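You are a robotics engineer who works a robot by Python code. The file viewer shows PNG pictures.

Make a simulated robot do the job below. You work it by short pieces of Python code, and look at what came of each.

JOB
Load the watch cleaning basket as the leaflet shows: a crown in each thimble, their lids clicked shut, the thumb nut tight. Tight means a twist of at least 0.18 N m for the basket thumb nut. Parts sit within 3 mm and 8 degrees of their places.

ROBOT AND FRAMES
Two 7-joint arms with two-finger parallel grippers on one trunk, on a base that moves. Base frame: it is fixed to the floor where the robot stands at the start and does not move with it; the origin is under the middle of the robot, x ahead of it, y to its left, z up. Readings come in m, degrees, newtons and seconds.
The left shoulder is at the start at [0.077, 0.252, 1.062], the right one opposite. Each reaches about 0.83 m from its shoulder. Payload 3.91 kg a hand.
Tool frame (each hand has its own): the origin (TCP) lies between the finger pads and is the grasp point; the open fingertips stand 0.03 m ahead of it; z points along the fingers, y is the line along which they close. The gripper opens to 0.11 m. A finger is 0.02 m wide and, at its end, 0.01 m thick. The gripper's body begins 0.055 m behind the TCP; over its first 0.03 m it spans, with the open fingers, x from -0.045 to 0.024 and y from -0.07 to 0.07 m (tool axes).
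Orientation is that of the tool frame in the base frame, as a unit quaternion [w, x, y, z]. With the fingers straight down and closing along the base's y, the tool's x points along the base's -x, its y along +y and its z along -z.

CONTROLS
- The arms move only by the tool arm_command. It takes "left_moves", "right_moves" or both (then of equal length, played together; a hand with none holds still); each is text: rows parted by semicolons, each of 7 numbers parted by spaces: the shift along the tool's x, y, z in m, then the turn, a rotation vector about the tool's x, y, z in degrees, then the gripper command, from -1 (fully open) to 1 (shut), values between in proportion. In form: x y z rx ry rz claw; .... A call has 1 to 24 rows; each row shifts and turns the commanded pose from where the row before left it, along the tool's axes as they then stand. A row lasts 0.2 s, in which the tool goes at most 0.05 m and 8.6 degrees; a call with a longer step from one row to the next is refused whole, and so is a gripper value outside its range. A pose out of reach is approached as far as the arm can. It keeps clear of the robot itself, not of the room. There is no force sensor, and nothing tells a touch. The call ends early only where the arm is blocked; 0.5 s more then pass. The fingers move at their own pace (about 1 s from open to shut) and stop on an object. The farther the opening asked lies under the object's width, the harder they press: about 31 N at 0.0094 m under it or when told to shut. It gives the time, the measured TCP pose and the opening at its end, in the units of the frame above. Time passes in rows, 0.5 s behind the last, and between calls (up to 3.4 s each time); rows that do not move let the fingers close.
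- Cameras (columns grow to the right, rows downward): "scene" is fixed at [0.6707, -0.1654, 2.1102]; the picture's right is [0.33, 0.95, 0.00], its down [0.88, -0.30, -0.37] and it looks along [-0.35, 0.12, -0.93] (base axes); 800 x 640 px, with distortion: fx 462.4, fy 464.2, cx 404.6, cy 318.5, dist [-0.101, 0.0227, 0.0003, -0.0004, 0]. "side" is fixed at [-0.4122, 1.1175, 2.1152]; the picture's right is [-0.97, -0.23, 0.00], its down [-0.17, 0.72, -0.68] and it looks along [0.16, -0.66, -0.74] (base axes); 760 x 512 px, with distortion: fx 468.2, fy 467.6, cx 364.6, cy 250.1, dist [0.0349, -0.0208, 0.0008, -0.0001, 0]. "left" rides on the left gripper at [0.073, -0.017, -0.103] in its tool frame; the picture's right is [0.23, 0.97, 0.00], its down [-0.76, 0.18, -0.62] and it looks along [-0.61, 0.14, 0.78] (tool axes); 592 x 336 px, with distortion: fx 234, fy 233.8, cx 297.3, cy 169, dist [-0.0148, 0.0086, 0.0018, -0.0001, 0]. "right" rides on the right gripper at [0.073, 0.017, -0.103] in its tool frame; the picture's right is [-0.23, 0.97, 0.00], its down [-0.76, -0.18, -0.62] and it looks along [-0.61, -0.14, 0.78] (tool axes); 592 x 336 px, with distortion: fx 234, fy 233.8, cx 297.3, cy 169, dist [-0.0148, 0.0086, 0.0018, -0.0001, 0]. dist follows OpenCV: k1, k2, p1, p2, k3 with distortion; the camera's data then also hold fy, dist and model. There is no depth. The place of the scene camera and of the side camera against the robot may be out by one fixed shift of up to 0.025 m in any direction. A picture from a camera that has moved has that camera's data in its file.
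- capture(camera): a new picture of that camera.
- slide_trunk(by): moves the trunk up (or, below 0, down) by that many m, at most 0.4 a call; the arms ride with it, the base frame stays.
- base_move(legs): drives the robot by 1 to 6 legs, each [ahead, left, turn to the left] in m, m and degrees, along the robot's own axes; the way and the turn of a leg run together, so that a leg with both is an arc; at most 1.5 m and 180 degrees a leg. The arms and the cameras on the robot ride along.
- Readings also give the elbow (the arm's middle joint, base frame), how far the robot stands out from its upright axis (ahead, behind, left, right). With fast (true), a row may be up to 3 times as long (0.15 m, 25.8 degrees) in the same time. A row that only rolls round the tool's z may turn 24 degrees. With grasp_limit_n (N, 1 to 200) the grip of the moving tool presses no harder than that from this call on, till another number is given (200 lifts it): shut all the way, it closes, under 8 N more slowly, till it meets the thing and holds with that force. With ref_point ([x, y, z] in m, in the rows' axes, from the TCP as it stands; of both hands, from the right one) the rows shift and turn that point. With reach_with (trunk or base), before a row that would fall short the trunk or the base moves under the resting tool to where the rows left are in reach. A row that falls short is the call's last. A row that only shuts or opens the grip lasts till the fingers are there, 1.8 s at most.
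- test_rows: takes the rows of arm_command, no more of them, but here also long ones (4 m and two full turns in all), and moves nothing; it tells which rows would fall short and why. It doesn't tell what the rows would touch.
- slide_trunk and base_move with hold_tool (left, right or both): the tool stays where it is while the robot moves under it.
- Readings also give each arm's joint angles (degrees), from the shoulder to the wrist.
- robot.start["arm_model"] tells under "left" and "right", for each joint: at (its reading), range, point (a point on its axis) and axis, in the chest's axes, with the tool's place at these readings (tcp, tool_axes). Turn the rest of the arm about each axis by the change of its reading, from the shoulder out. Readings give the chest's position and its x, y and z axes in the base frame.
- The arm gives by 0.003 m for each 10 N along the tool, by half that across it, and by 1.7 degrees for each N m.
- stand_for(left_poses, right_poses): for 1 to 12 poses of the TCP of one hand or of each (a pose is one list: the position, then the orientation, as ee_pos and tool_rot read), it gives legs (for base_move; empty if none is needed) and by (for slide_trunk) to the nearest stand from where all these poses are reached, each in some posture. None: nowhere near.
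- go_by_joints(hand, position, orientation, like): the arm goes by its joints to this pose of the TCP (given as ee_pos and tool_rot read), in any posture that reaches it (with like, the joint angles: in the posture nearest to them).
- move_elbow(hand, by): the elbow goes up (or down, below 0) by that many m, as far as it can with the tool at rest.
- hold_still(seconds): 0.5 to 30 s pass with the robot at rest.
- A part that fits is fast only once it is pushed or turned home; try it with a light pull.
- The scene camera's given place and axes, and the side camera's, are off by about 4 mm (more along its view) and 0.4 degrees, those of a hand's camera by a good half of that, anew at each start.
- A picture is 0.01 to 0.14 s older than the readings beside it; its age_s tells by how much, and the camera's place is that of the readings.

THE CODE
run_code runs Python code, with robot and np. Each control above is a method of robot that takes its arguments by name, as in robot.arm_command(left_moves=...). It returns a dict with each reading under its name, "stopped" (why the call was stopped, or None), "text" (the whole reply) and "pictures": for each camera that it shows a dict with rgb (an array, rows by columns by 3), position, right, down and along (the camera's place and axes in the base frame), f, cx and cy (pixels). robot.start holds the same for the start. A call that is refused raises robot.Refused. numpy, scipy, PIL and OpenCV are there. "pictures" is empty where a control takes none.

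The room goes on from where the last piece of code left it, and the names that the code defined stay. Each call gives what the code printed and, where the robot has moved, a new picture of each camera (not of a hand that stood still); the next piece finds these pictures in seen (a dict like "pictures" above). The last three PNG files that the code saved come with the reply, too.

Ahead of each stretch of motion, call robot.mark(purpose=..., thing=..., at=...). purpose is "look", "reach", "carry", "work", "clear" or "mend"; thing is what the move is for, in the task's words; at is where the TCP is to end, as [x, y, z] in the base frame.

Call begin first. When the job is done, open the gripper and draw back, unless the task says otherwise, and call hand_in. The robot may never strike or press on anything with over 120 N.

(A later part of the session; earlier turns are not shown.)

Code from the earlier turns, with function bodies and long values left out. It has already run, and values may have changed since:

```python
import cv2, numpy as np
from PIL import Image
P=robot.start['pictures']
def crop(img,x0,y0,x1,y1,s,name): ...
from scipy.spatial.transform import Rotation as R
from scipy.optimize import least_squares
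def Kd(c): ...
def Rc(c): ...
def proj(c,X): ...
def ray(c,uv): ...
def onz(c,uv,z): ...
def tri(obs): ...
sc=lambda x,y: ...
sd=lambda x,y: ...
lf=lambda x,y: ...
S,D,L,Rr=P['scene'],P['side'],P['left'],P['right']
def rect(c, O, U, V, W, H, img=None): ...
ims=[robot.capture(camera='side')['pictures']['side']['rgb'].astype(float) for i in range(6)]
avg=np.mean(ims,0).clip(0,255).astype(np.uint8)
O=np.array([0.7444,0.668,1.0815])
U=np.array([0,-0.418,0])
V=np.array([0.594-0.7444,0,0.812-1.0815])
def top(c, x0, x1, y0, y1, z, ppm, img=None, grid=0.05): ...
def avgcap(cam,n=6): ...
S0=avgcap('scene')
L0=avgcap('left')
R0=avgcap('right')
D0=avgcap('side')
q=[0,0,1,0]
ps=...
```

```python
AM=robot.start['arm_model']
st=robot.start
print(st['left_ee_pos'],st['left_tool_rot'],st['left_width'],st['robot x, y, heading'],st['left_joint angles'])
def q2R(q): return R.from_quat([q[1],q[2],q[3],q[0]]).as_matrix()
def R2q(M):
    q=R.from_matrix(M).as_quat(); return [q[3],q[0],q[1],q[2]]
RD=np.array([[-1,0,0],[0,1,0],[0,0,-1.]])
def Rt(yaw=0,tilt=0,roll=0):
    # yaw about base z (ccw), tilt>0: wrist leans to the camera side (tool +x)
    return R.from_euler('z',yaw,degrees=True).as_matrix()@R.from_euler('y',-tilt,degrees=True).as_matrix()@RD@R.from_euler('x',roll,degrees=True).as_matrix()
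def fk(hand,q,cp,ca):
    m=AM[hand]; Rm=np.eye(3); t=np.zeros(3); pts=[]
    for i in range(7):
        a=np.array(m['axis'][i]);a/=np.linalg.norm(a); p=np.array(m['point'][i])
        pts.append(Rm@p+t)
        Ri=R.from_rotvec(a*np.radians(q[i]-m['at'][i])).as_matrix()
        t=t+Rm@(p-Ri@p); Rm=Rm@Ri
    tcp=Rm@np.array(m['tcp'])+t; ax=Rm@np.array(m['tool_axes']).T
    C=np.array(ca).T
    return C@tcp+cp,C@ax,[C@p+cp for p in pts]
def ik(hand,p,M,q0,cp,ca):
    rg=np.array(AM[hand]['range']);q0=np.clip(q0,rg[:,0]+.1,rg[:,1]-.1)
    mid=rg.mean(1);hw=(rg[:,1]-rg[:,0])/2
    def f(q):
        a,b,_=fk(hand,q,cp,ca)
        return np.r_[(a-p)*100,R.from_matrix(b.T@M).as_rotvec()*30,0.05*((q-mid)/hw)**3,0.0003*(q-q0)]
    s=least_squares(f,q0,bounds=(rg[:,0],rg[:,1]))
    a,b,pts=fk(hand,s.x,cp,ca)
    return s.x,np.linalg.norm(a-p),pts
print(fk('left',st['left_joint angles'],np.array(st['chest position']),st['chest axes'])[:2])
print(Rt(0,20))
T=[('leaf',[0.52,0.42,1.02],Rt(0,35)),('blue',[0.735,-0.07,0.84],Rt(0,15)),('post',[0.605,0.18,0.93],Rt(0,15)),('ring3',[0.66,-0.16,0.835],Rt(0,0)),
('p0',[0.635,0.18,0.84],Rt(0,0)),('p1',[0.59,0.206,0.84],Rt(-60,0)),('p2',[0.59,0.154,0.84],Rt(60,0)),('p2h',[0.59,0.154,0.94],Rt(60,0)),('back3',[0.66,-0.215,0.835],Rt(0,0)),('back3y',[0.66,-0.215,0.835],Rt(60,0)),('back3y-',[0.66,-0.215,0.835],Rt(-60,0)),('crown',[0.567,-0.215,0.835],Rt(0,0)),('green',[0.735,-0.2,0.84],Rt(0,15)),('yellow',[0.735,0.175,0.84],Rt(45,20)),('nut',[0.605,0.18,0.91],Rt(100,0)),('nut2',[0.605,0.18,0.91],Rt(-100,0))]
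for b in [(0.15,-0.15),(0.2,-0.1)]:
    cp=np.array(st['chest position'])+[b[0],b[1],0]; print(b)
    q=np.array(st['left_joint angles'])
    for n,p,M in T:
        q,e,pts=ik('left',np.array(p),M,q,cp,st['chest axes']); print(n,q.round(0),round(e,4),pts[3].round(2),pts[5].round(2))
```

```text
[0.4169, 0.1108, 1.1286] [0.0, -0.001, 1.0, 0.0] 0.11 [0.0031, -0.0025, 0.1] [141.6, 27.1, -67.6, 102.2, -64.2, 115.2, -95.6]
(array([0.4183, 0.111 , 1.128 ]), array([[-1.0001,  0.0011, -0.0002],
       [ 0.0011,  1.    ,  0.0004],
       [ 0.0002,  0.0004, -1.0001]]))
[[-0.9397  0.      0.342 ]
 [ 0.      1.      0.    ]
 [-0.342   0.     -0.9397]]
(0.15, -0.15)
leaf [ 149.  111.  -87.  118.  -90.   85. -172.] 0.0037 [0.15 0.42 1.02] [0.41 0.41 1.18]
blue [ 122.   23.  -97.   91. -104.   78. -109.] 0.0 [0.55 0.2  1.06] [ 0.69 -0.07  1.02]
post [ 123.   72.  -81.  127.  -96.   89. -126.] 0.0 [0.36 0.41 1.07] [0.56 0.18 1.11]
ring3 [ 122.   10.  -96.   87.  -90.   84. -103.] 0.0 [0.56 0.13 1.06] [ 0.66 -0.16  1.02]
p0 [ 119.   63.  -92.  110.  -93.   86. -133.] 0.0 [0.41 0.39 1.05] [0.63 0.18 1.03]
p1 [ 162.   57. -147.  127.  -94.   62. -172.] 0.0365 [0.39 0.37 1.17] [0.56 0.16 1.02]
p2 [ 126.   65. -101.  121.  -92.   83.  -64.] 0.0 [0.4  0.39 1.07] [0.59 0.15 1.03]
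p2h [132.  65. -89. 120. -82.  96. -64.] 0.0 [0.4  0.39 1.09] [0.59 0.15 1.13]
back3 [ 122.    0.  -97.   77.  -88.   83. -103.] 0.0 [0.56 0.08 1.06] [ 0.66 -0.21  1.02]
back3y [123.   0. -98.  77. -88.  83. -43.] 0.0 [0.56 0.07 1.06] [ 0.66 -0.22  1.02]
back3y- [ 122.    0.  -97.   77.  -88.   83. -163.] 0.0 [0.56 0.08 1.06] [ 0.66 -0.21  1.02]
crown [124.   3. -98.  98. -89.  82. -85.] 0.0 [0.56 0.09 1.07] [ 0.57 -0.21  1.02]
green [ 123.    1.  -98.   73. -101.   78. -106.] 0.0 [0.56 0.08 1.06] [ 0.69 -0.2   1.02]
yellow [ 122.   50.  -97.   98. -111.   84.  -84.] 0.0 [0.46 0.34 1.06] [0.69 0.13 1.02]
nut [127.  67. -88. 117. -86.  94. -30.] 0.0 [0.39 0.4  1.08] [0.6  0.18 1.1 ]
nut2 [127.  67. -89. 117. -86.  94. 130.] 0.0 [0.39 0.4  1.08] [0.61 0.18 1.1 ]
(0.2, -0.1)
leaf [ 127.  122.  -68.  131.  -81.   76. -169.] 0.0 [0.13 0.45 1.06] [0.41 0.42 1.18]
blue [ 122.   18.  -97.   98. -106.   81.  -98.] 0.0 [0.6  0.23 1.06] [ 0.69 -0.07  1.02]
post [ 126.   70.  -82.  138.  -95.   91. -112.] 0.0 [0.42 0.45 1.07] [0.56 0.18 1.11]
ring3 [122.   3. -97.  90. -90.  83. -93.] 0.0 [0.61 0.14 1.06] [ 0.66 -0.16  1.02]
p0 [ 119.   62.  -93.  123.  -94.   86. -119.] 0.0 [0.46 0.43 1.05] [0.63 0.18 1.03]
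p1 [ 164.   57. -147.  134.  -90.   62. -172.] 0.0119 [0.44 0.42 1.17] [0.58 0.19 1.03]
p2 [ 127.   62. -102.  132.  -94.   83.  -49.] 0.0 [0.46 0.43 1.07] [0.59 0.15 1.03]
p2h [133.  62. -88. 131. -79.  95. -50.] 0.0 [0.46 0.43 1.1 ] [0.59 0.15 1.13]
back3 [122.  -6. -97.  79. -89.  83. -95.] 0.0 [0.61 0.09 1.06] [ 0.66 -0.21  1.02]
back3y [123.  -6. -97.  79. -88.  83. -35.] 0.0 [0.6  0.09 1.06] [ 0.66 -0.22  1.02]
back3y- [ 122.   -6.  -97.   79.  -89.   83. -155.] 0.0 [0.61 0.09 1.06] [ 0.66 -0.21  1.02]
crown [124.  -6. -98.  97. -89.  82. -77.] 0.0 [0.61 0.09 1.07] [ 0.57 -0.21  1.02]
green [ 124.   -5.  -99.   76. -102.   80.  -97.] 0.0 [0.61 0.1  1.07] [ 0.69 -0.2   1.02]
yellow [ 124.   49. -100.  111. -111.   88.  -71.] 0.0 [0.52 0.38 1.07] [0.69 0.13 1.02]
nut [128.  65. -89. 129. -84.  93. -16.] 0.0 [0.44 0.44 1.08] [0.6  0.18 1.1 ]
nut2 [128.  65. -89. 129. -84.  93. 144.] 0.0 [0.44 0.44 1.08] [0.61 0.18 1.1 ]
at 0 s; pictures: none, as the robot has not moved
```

```python
from scipy.spatial.transform import Slerp
# camera mount in tool frame from the start data
def mount(c,p,q):
    M=q2R(q); return M.T@(c['position']-np.array(p)), Rc(c)@M
CT,CR=mount(L,st['left_ee_pos'],st['left_tool_rot']); print(CT,CR)
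def camat(p,M,base=L):
    c=dict(base); c['position']=np.array(p)+M@CT; A=CR@M.T; c['right'],c['down'],c['along']=A; return c
def mkrows(p,M,wps,g0,vmax=0.04,wmax=8.0,rollmax=20):
    """wps: list of dict(p,M,g,v,n); straight legs. returns rows (array)"""
    rows=[];p=np.array(p,float);M=np.array(M);g=g0
    for w in wps:
        p1=np.array(w.get('p',p),float);M1=w.get('M',M);g1=w.get('g',g)
        rv=R.from_matrix(M.T@M1).as_rotvec(degrees=True)
        if 'rv' in w: rv=np.array(w['rv'],float); M1=M@R.from_rotvec(rv,degrees=True).as_matrix()
        d=np.linalg.norm(p1-p); a=np.linalg.norm(rv)
        pure=d<1e-6 and abs(rv[2])>0.9999*a
        n=max(w.get('n',1),int(np.ceil(d/w.get('v',vmax)-1e-9)),int(np.ceil(a/(w.get('w',rollmax if pure else wmax))-1e-9)))
        for i in range(n):
            rows.append(np.r_[M.T@((p1-p)/n),rv/n,g1]); M=M@R.from_rotvec(rv/n,degrees=True).as_matrix()
        p=p1;g=g1
    return np.array(rows),p,M,g
def txt(rows): return '; '.join(' '.join('%.5f'%v for v in r) for r in rows)
def G(w): return float(np.clip(1-2*w/0.11,-1,1))
LO=np.array([0.7444,0.662,1.072]);LU=np.array([0,-0.418,0]);LV=np.array([0.590-0.7444,0,0.802-1.072])
tex=rect(D0,O,U,V,1400,1040)
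def simview(p,M):
    c=camat(p,M); src=np.float32([[0,0],[1400,0],[1400,1040],[0,1040]])
    dst=proj(c,[LO,LO+LU,LO+LU+LV,LO+LV]).astype(np.float32)
    im=cv2.warpPerspective(tex,cv2.getPerspectiveTransform(src,dst),(592,336))
    mask=np.zeros((336,592),np.uint8)
    cv2.fillPoly(mask,[np.int32([[0,336],[48,225],[75,180],[110,170],[160,118],[192,98],[210,102],[208,130],[172,190],[418,228],[373,160],[385,138],[425,175],[475,235],[592,336]])],1)
    im[mask>0]=(im[mask>0]*0.3+np.array([0,70,0])).astype(np.uint8)
    return im,c['position']
out=[]
for p,M in [([0.52,0.40,1.04],Rt(5,45)),([0.50,0.38,1.08],Rt(15,45)),([0.50,0.43,1.10],Rt(0,50)),([0.53,0.36,1.10],Rt(20,40))]:
    im,cp=simview(p,M);out.append(im);print(cp)
    rows,*_=mkrows(st['left_ee_pos'],q2R(st['left_tool_rot']),[dict(p=p,M=M)],-1)
    print(len(rows),robot.test_rows(left_moves=txt(rows))['text'])
Image.fromarray(np.vstack([np.hstack(out[:2]),np.hstack(out[2:])])).save('a.png')
```

```text
[ 0.072  -0.0166 -0.1025] [[ 0.2251  0.9743  0.0009]
 [-0.7619  0.1766 -0.6231]
 [-0.6073  0.1396  0.7821]]
[0.3985 0.3728 1.0615]
8 every row is in reach
[0.3851 0.3321 1.1015]
8 every row is in reach
[0.3752 0.4134 1.1107]
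9 every row is in reach
[0.4219 0.303  1.1322]
7 every row is in reach
at 0 s; pictures: scene, side, a.png
```

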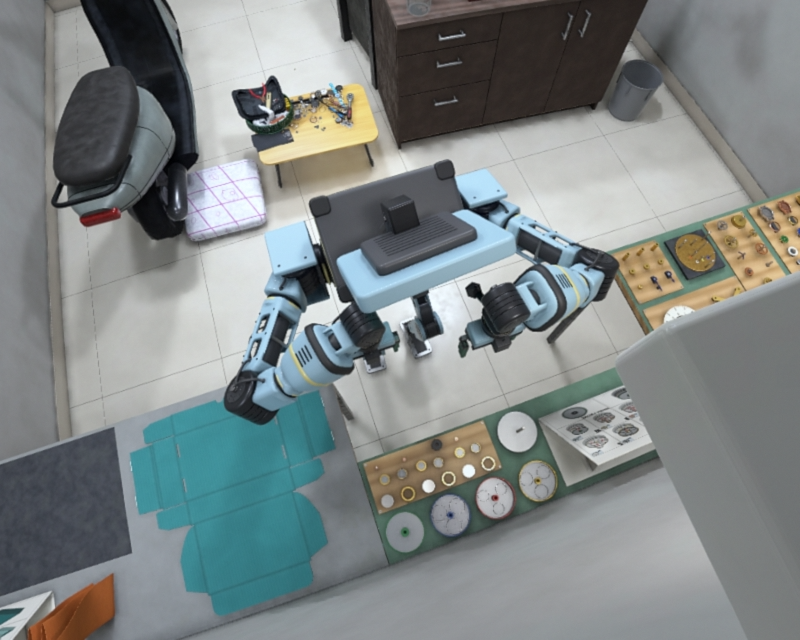

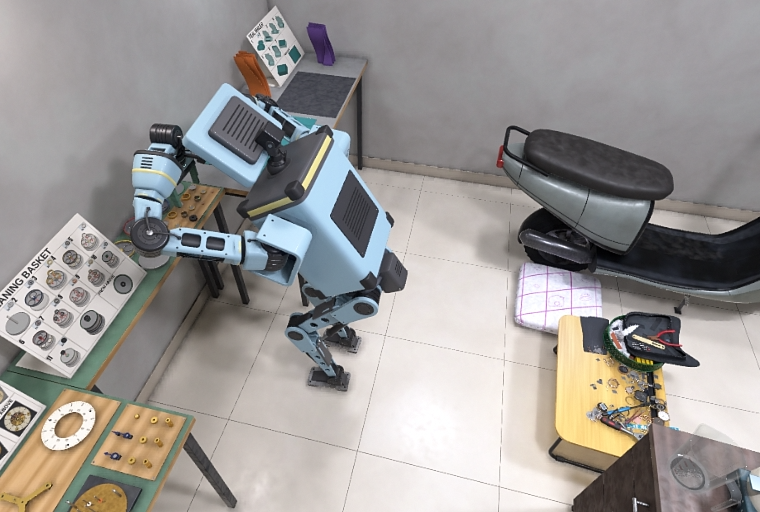

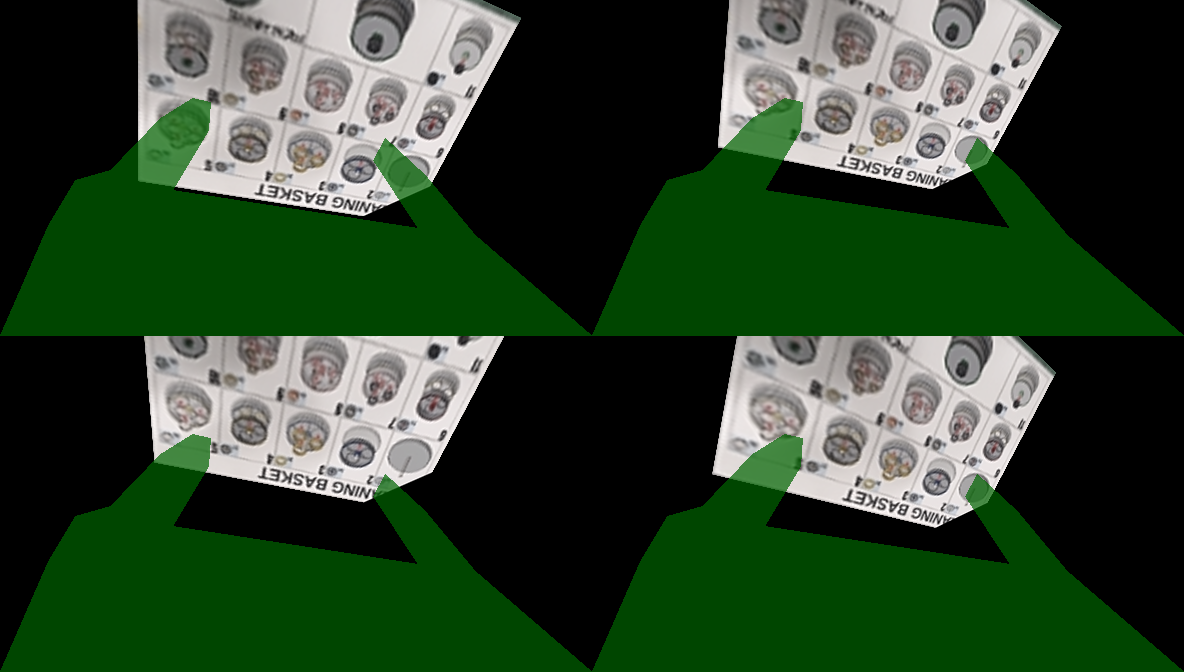

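```python
class H: pass
HL=H();HR=H()
HL.p=np.array(st['left_ee_pos']);HL.M=q2R(st['left_tool_rot']);HL.g=-1
HR.p=np.array(st['right_ee_pos']);HR.M=q2R(st['right_tool_rot']);HR.g=-1
VIEWS=[]
def rep(r,hand='left'):
    h=HL if hand=='left' else HR
    p=np.array(r[hand+'_ee_pos']);M=q2R(r[hand+'_tool_rot'])
    print(hand,'t',r['time_s'],'stop',r['stopped'],'p',p,'dp mm',((p-h.p)*1000).round(1),'dR',R.from_matrix(M@h.M.T).as_rotvec(degrees=True).round(2),'w',r[hand+'_width'],'q',r[hand+'_joint angles'])
def snap(r,name,n=5):
    c=avgcap('left',n); c['p']=np.array(r['left_ee_pos']);c['M']=q2R(r['left_tool_rot']);c['w']=r['left_width'];c['name']=name
    VIEWS.append(c); return c
rl,pl,Ml,_=mkrows(HL.p,HL.M,[dict(p=[0.51,0.42,1.08],M=Rt(3,49),n=9)],-1)
rr,pr,Mr,_=mkrows(HR.p,HR.M,[dict(p=[0.30,-0.32,1.02],M=Rt(0,0),n=9)],-1)
t=robot.test_rows(left_moves=txt(rl),right_moves=txt(rr));print(t['text'])
L0['p']=HL.p.copy();L0['M']=HL.M.copy();L0['w']=0.11;L0['name']='start';VIEWS.append(L0)
if 'every row' in t['text']:
    robot.mark(purpose='look',thing='leaflet',at=list(pl))
    r=robot.arm_command(left_moves=txt(rl),right_moves=txt(rr))
    HL.p,HL.M,HR.p,HR.M=pl,Ml,pr,Mr
    rep(r);rep(r,'right');print(r['text'])
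    c=snap(r,'leaflet')
    Image.fromarray(rect(c,LO+[0.01,0.015,0.018],LU*1.07,LV*1.07,1500,1110)).save('a.png')
```

```text
every row is in reach
left t 2.3 stop None p [0.5116 0.4188 1.0805] dp mm [ 1.6 -1.2  0.5] dR [ 0.15  0.08 -0.29] w 0.11 q [134.7, 83.8, -76.2, 122.4, -107.3, 74.8, -137.5]
right t 2.3 stop None p [ 0.3007 -0.3202  1.0195] dp mm [ 0.7 -0.2 -0.5] dR [0.11 0.   0.  ] w 0.1101 q [129.1, 78.3, -62.0, 140.2, -61.0, 110.2, -112.4]
time_s: 2.3
left_ee_pos: [0.5116, 0.4188, 1.0805]
left_tool_rot: [0.414, -0.021, 0.91, 0.011]
left_width: 0.11
left_joint angles: [134.7, 83.8, -76.2, 122.4, -107.3, 74.8, -137.5]
left_elbow: [0.1387, 0.5799, 1.0857]
right_ee_pos: [0.3007, -0.3202, 1.0195]
right_tool_rot: [0.0, 0.0, 1.0, 0.001]
right_width: 0.1101
right_joint angles: [129.1, 78.3, -62.0, 140.2, -61.0, 110.2, -112.4]
right_elbow: [0.1665, -0.5721, 1.0896]
left joints allow a turn about the tool's z of: [30.0, -310.0]
right joints allow a turn about the tool's z of: [280.0, -60.0]
trunk travel left (down, up): [-0.325, 0.189]
robot x, y, heading: [0.0031, -0.0025, 0.1]
stands out: [0.544, 0.311, 0.648, 0.642]
chest position: [0.0601, 0.0005, 1.0734]
chest axes: [[0.8468, 0.0001, -0.5319], [0.0, 1.0, 0.0001], [0.5319, -0.0001, 0.8468]]
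at 2 s; pictures: scene, right, left, side, a.png
```

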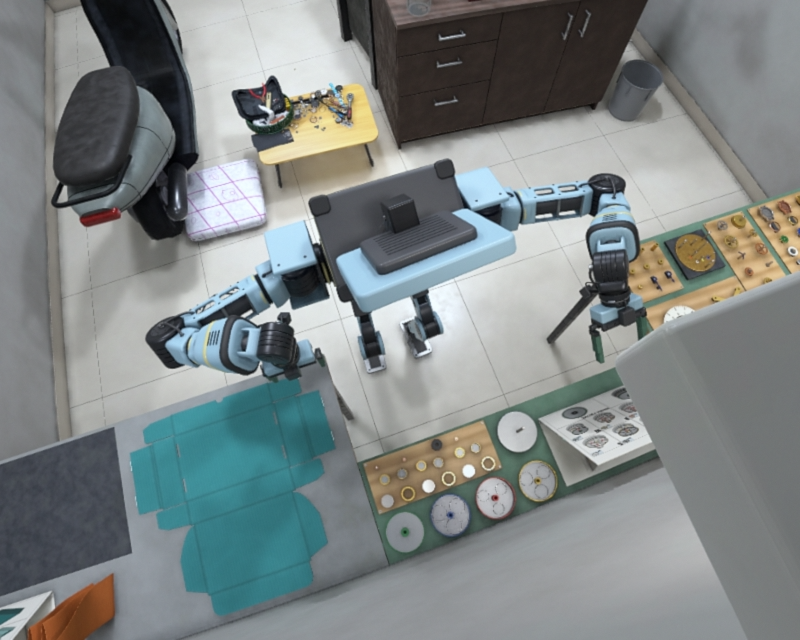

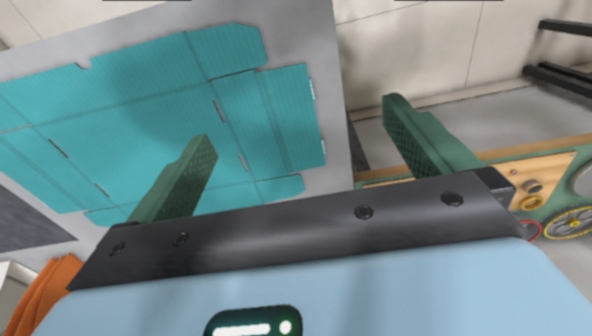

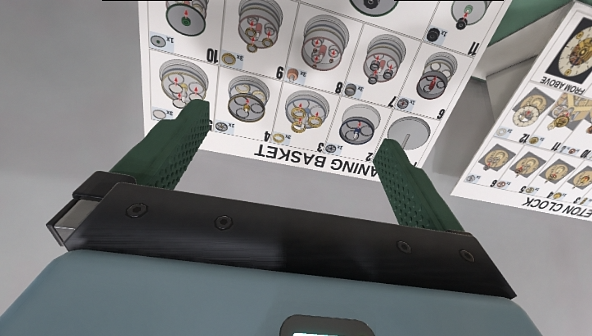

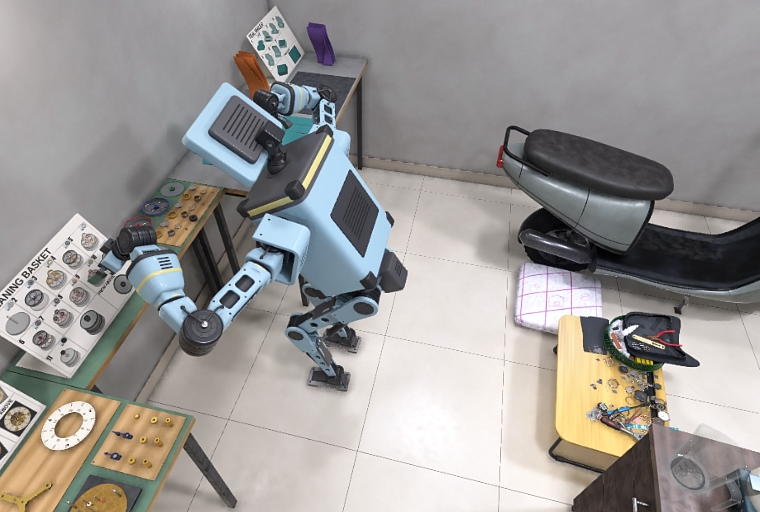

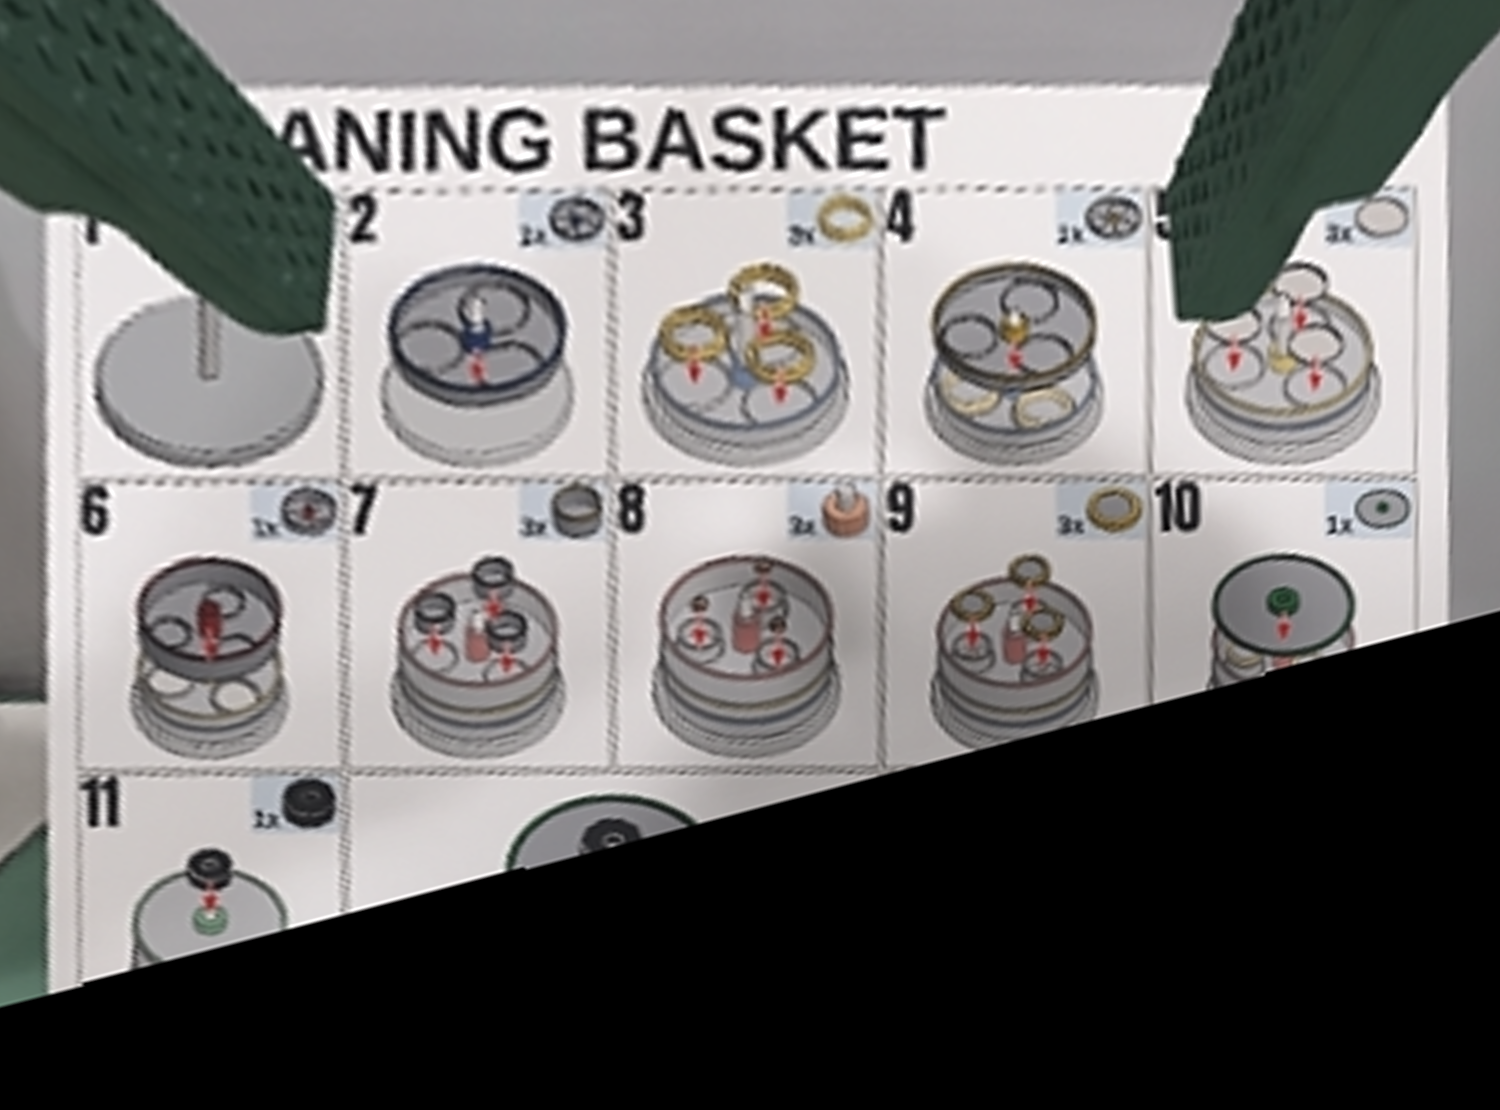

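```python
S1=avgcap('scene');D1=avgcap('side')
crop(S1['rgb'],280,270,480,450,6,'a.png')
crop(D1['rgb'],170,130,420,400,4,'b.png')
print('corner',onz(S1,[[325,366],[357,463]],0.80))
print('leg foot',onz(S1,[[350,418]],0.0), onz(D1,[[305,305],[246,303],[215,296]],0.0))
print('toes',onz(S1,[[367,373],[386,369],[414,358],[433,352]],0.02),onz(D1,[[306,384],[308,369],[348,390]],0.02))
```

```text
corner [[ 0.2457 -0.2666  0.8   ]
 [ 0.5388 -0.2578  0.8   ]]
leg foot [[ 0.2586 -0.2862  0.    ]] [[ 0.2638 -0.2895  0.    ]
 [ 0.5855 -0.227   0.    ]
 [ 0.7732 -0.2322  0.    ]]
toes [[ 0.0885 -0.1502  0.02  ]
 [ 0.0989 -0.0605  0.02  ]
 [ 0.0911  0.0807  0.02  ]
 [ 0.0927  0.1755  0.02  ]] [[ 0.1053  0.164   0.02  ]
 [ 0.1207  0.0866  0.02  ]
 [-0.0984  0.1468  0.02  ]]
at 2 s; pictures: a.png, b.png
```

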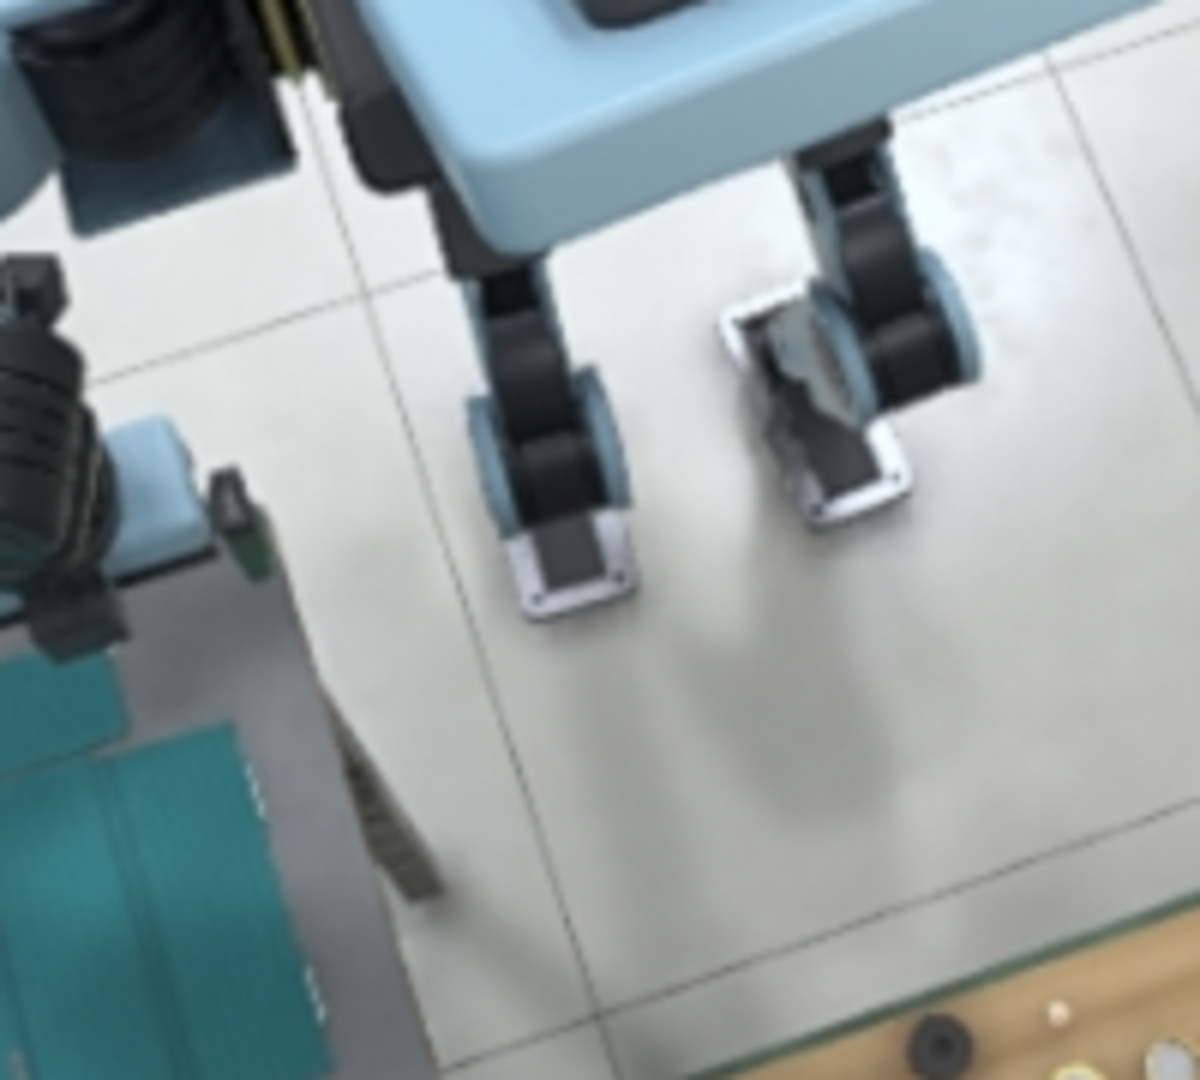

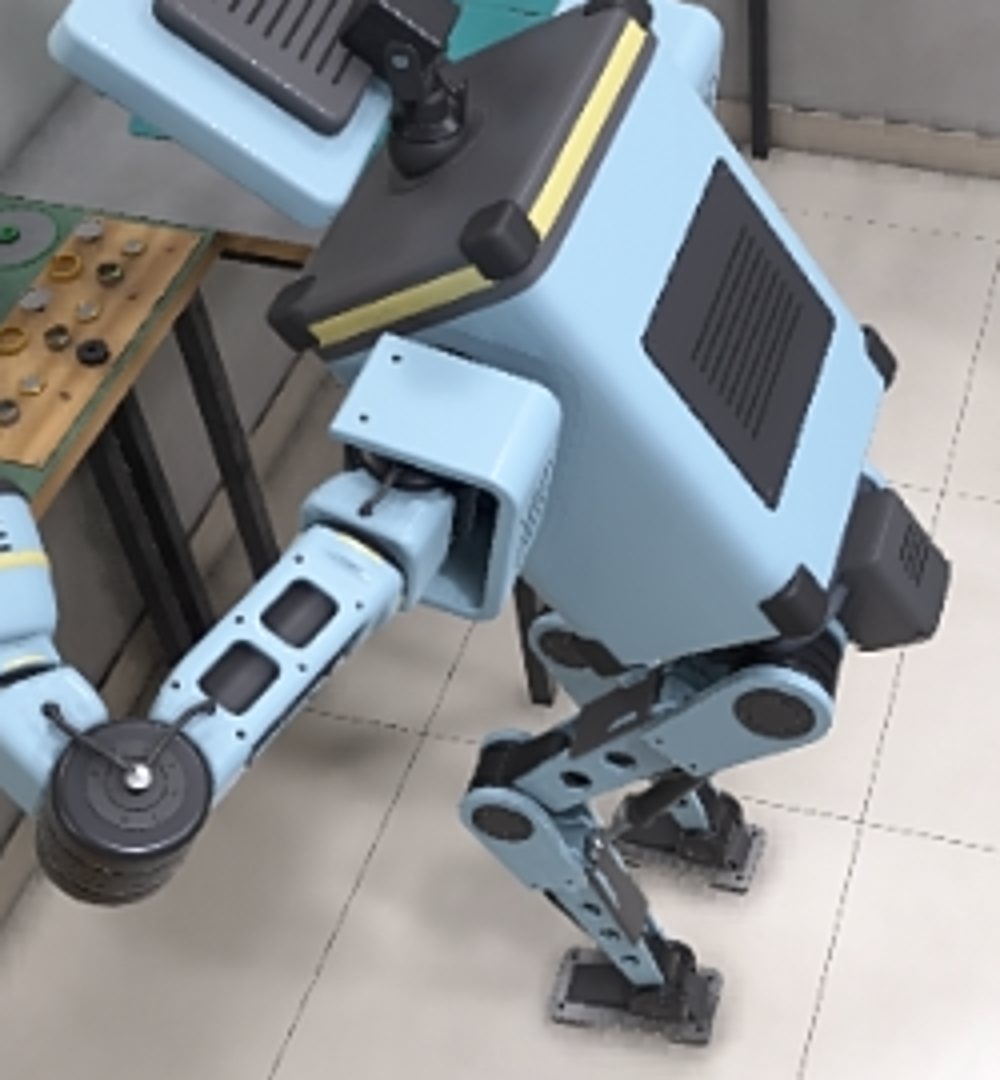

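```python
def stance(b):
    Z=R.from_euler('z',b[2],degrees=True).as_matrix()
    return Z@np.array(st['chest position'])+[b[0],b[1],0],(Z@np.array(st['chest axes']).T).T
T=[('blue',[0.735,-0.07,0.83],Rt(0,15)),('post',[0.605,0.18,0.93],Rt(0,15)),('ring3',[0.66,-0.16,0.835],Rt(0,0)),
('p0',[0.635,0.18,0.84],Rt(0,0)),('p1',[0.59,0.206,0.84],Rt(-60,0)),('p2',[0.59,0.154,0.84],Rt(60,0)),('p2h',[0.59,0.154,0.94],Rt(60,0)),('back3',[0.66,-0.215,0.835],Rt(0,0)),('back3y',[0.66,-0.215,0.835],Rt(60,0)),('back3y-',[0.66,-0.215,0.835],Rt(-60,0)),('crown',[0.567,-0.215,0.835],Rt(0,0)),('green',[0.735,-0.2,0.83],Rt(0,15)),('yellow',[0.735,0.175,0.83],Rt(45,20)),('nut',[0.605,0.18,0.91],Rt(100,0))]
for b in [(0.14,0.02,-20),(0.15,0.05,-25)]:
    cp,ca=stance(b); print(b)
    for n,p,M in T:
        q,e,pts=ik('left',np.array(p),M,np.array([122,40,-90,100,-90,85,-100.]),cp,ca); print(n,q.round(0),round(e,4),pts[3].round(2),pts[5].round(2))
    Z=R.from_euler('z',b[2],degrees=True).as_matrix()
    inv=lambda p,M:dict(p=Z.T@(np.array(p)-[b[0],b[1],0]),M=Z.T@M)
    for seq in [[0,1,3,4],[0,7,9,10,11],[0,12,1,5]]:
        rows,*_=mkrows(HL.p,HL.M,[inv([0.62,0.1,1.02],Rt(0,15))]+[inv(T[i][1],T[i][2]) for i in seq],-1,vmax=1,wmax=170)
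        print(seq,robot.test_rows(left_moves=txt(rows))['text'])
```

```text
(0.14, 0.02, -20)
blue [ 122.   25.  -99.   91. -105.   81.  -92.] 0.0 [0.63 0.23 1.06] [ 0.69 -0.07  1.01]
post [125.  74. -81. 142. -95.  96. -93.] 0.0 [0.52 0.48 1.07] [0.56 0.18 1.11]
ring3 [122.  10. -97.  79. -89.  83. -92.] 0.0 [0.62 0.14 1.06] [ 0.66 -0.16  1.02]
p0 [ 115.   71.  -88.  127.  -95.   87. -104.] 0.0 [0.53 0.47 1.05] [0.63 0.18 1.03]
p1 [ 112.   79.  -86.  137.  -96.   87. -162.] 0.0 [0.5  0.5  1.05] [0.59 0.21 1.03]
p2 [116.  68. -89. 135. -96.  88. -33.] 0.0 [0.54 0.46 1.04] [0.59 0.15 1.03]
p2h [130.  67. -85. 134. -79.  97. -33.] 0.0 [0.54 0.46 1.09] [0.59 0.15 1.13]
back3 [121.  -0. -96.  64. -88.  84. -96.] 0.0 [0.6  0.09 1.05] [ 0.66 -0.21  1.02]
back3y [122.  -1. -96.  64. -88.  84. -36.] 0.0 [0.6  0.09 1.05] [ 0.66 -0.22  1.02]
back3y- [ 121.   -0.  -96.   64.  -88.   85. -156.] 0.0 [0.6  0.09 1.05] [ 0.66 -0.21  1.02]
crown [123.   0. -97.  82. -89.  83. -78.] 0.0 [0.6  0.09 1.06] [ 0.57 -0.21  1.02]
green [ 121.    1.  -98.   61. -102.   80.  -98.] 0.0 [0.6  0.1  1.05] [ 0.69 -0.2   1.01]
yellow [ 121.   58.  -98.  112. -111.   92.  -60.] 0.0 [0.58 0.41 1.05] [0.69 0.13 1.01]
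nut [124.  72. -85. 133. -84.  95.   1.] 0.0 [0.53 0.48 1.07] [0.6  0.18 1.1 ]
[0, 1, 3, 4] every row is in reach
[0, 7, 9, 10, 11] every row is in reach
[0, 12, 1, 5] every row is in reach
(0.15, 0.05, -25)
blue [ 123.   28.  -99.   94. -105.   82.  -87.] 0.0 [0.66 0.23 1.06] [ 0.69 -0.07  1.01]
post [ 165.   73. -123.  144.  -90.   87.  -87.] 0.0088 [0.55 0.48 1.13] [0.57 0.18 1.12]
ring3 [122.  13. -97.  81. -89.  83. -87.] 0.0 [0.65 0.15 1.06] [ 0.66 -0.16  1.02]
p0 [113.  74. -87. 132. -95.  88. -98.] 0.0 [0.56 0.48 1.05] [0.63 0.18 1.03]
p1 [ 109.   82.  -84.  142.  -96.   87. -155.] 0.0 [0.53 0.51 1.05] [0.59 0.21 1.03]
p2 [114.  70. -89. 139. -96.  88. -26.] 0.0 [0.58 0.46 1.04] [0.59 0.15 1.03]
p2h [130.  70. -83. 138. -78.  97. -26.] 0.0 [0.58 0.46 1.08] [0.59 0.15 1.13]
back3 [122.   2. -96.  66. -88.  84. -91.] 0.0 [0.62 0.09 1.06] [ 0.66 -0.21  1.02]
back3y [122.   2. -96.  66. -88.  84. -31.] 0.0 [0.62 0.09 1.06] [ 0.66 -0.22  1.02]
back3y- [ 121.    2.  -96.   66.  -88.   84. -151.] 0.0 [0.62 0.09 1.05] [ 0.66 -0.21  1.02]
crown [123.   2. -97.  82. -89.  83. -74.] 0.0 [0.62 0.09 1.06] [ 0.57 -0.21  1.02]
green [ 122.    4.  -98.   64. -102.   81.  -93.] 0.0 [0.63 0.1  1.05] [ 0.69 -0.2   1.01]
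yellow [ 121.   62.  -98.  117. -111.   94.  -54.] 0.0 [0.61 0.42 1.05] [0.69 0.13 1.01]
nut [123.  75. -82. 138. -84.  95.   8.] 0.0 [0.56 0.48 1.07] [0.6  0.18 1.1 ]
[0, 1, 3, 4] left hand would fall short: row 3 (row 3: joint 4 at its end (1 is at the shoulder); short by 0.018 m and 0.0 degrees; another posture of the arm reaches the last pose; with reach_with the robot looks for a place from which the rows are in reach)
[0, 7, 9, 10, 11] every row is in reach
[0, 12, 1, 5] left hand would fall short: row 4, 5 (row 4: joint 4 at its end (1 is at the shoulder); short by 0.017 m and 4.0 degrees; another posture of the arm reaches the last pose; with reach_with the robot looks for a place from which the rows are in reach)
at 2 s; pictures: scene, side
```

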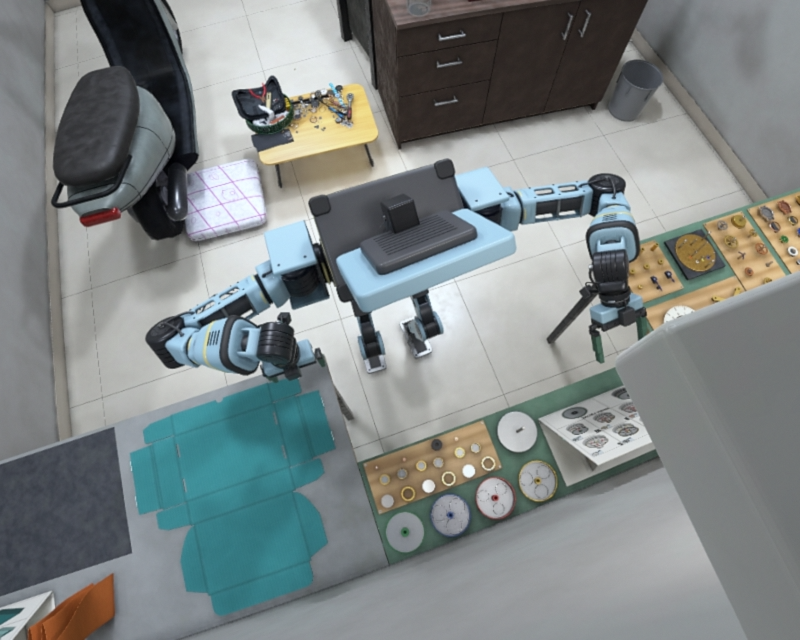

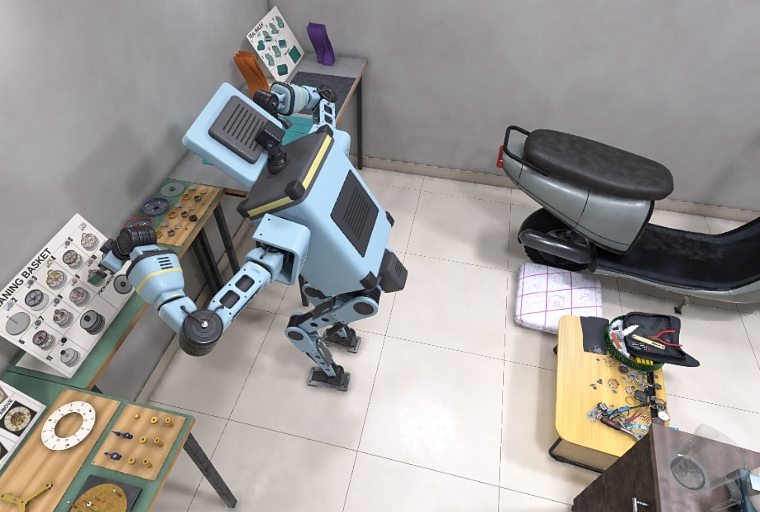

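```python
def go(wps,test=True,show=True,hand='left',**kw):
    h=HL if hand=='left' else HR
    rows,p,M,g=mkrows(h.p,h.M,wps,h.g)
    assert len(rows)<=24,len(rows)
    if test:
        t=robot.test_rows(**{hand+'_moves':txt(rows)})['text']
        if 'every row' not in t: raise RuntimeError(t)
    r=robot.arm_command(**{hand+'_moves':txt(rows)},**kw)
    h.p,h.M,h.g=p,M,g; h.r=r
    if show: rep(r,hand)
    if r['stopped']: raise RuntimeError('stopped: '+r['text'])
    return r
robot.mark(purpose='reach',thing='blue tray',at=[0.735,-0.07,0.84])
r=go([dict(p=[0.445,0.265,1.0],M=Rt(18,10))])
c1=snap(r,'pre_drive')
r=robot.base_move(legs=[[0.113,0.023,-18]])
print(r['text'])
HL.p=np.array(r['left_ee_pos']);HL.M=q2R(r['left_tool_rot']);HR.p=np.array(r['right_ee_pos']);HR.M=q2R(r['right_tool_rot']);HL.r=r
c2=snap(r,'post_drive')
Image.fromarray(c1['rgb']).resize((1480,840),Image.BICUBIC).save('a.png')
Image.fromarray(c2['rgb']).resize((1480,840),Image.BICUBIC).save('b.png')
```

```text
left t 4.0 stop None p [0.4443 0.2644 0.9996] dp mm [-0.7 -0.6 -0.4] dR [0.38 0.07 0.05] w 0.11 q [135.9, 57.9, -82.2, 123.0, -83.3, 101.4, -96.7]
time_s: 5.8
left_ee_pos: [0.6194, 0.1211, 0.9988]
left_tool_rot: [0.086, 0.001, 0.996, 0.002]
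left_width: 0.11
left_joint angles: [135.8, 58.0, -82.1, 122.9, -83.3, 101.2, -97.0]
left_elbow: [0.5317, 0.4153, 1.113]
right_ee_pos: [0.301, -0.3919, 1.0215]
right_tool_rot: [0.001, 0.155, 0.988, 0.001]
right_width: 0.1101
right_joint angles: [129.5, 78.0, -61.8, 140.0, -60.7, 110.6, -112.2]
right_elbow: [0.099, -0.5893, 1.0891]
trunk travel left (down, up): [-0.325, 0.189]
robot x, y, heading: [0.1128, 0.0076, -17.8]
stands out: [0.483, 0.311, 0.586, 0.642]
chest position: [0.1714, -0.0135, 1.073]
chest axes: [[0.8046, -0.2604, -0.5337], [0.3079, 0.9514, 0.0], [0.5078, -0.1643, 0.8456]]
at 6 s; pictures: scene, right, left, side, a.png, b.png
```

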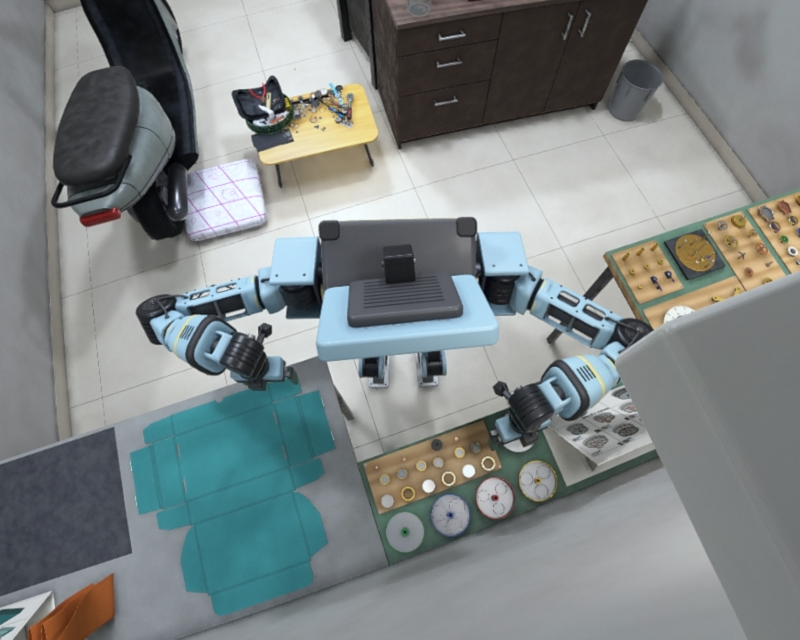

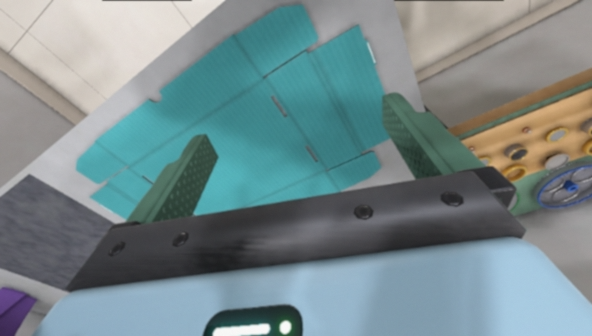

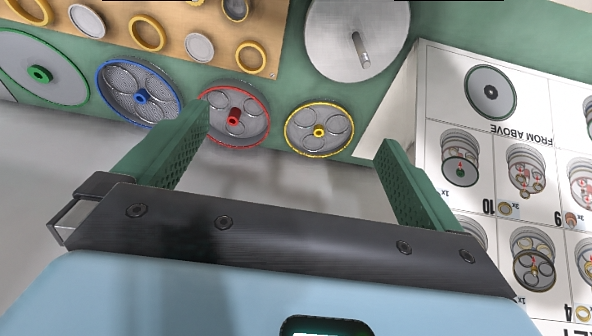

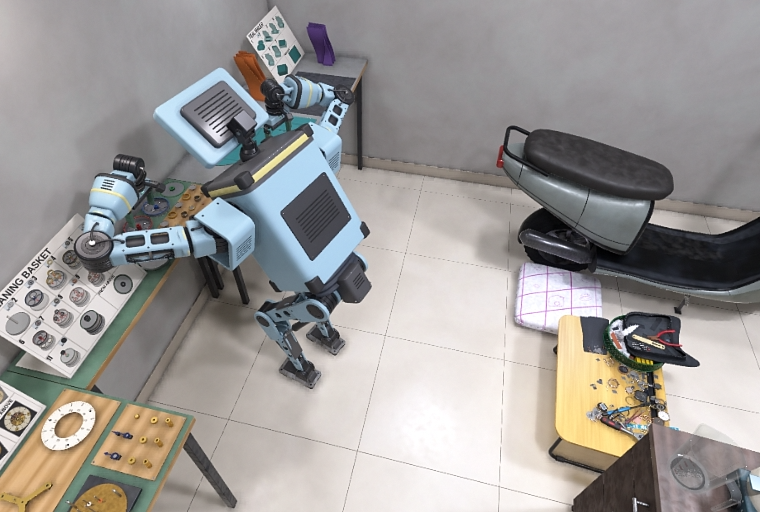

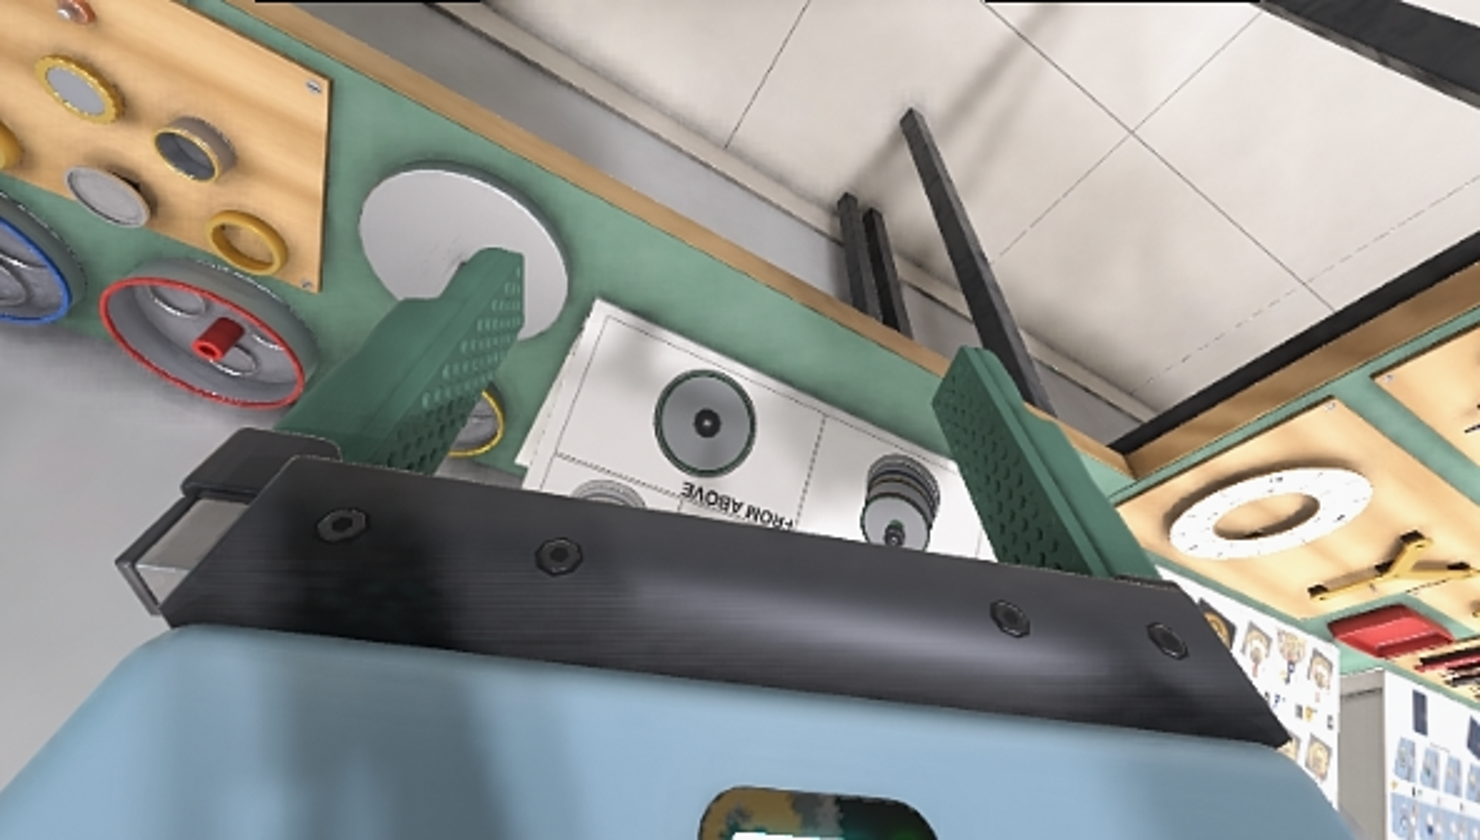

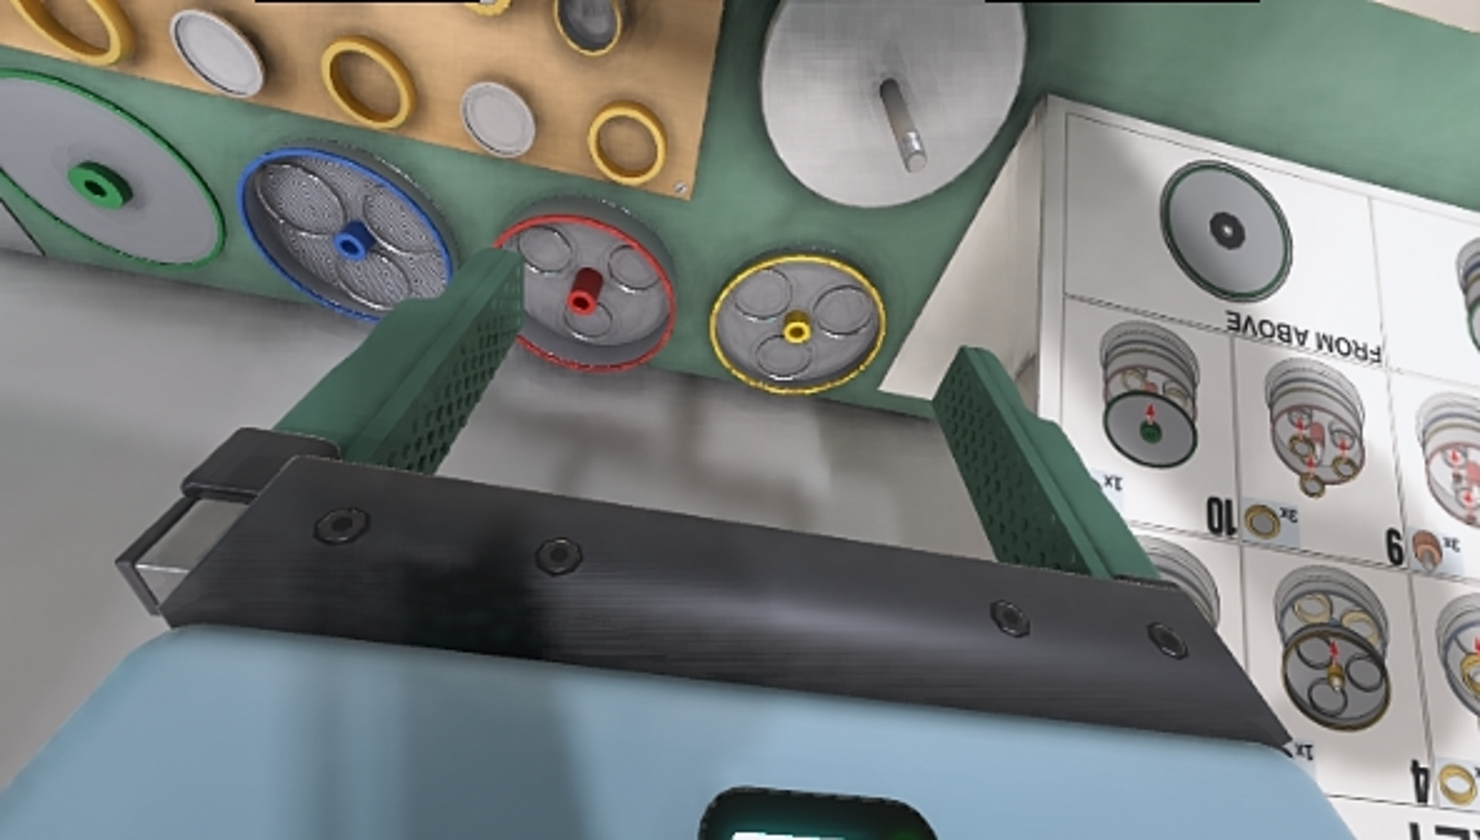

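```python
for c in VIEWS:
    t,A=mount(c,c['p'],R2q(c['M'])); print(c['name'],t,R.from_matrix(CR.T@A).as_rotvec(degrees=True).round(2),c['position'],c['along'])
cN=np.array([[0.23,0.97,0],[-0.76,0.18,-0.62],[-0.61,0.14,0.78]])
print([robot.capture(camera='left')['pictures']['left']['position'] for i in range(3)])
print(robot.capture(camera='left')['text'])
crop(c1['rgb'],0,0,240,170,6,'a.png')
crop(c2['rgb'],0,0,200,140,7,'b.png')
crop(c2['rgb'],190,0,420,165,6,'c.png')
```

```text
start [ 0.072  -0.0166 -0.1025] [0. 0. 0.] [0.3449 0.0941 1.2311] [ 0.607   0.1408 -0.7821]
leaflet [ 0.0739 -0.0165 -0.1019] [ 0.05 -0.03  0.08] [0.3872 0.3964 1.0917] [ 0.9806  0.1879 -0.0563]
pre_drive [ 0.0724 -0.0147 -0.1038] [-0.02 -0.04  0.11] [0.364  0.2221 1.0891] [ 0.6527  0.365  -0.6638]
post_drive [ 0.0717 -0.0186 -0.104 ] [ 0.1  -0.06  0.13] [0.5309 0.1023 1.0889] [ 0.7316  0.144  -0.6665]
[array([0.5309, 0.1023, 1.0889]), array([0.5309, 0.1023, 1.0889]), array([0.5309, 0.1023, 1.0889])]
taken
at 6 s; pictures: a.png, b.png, c.png
```

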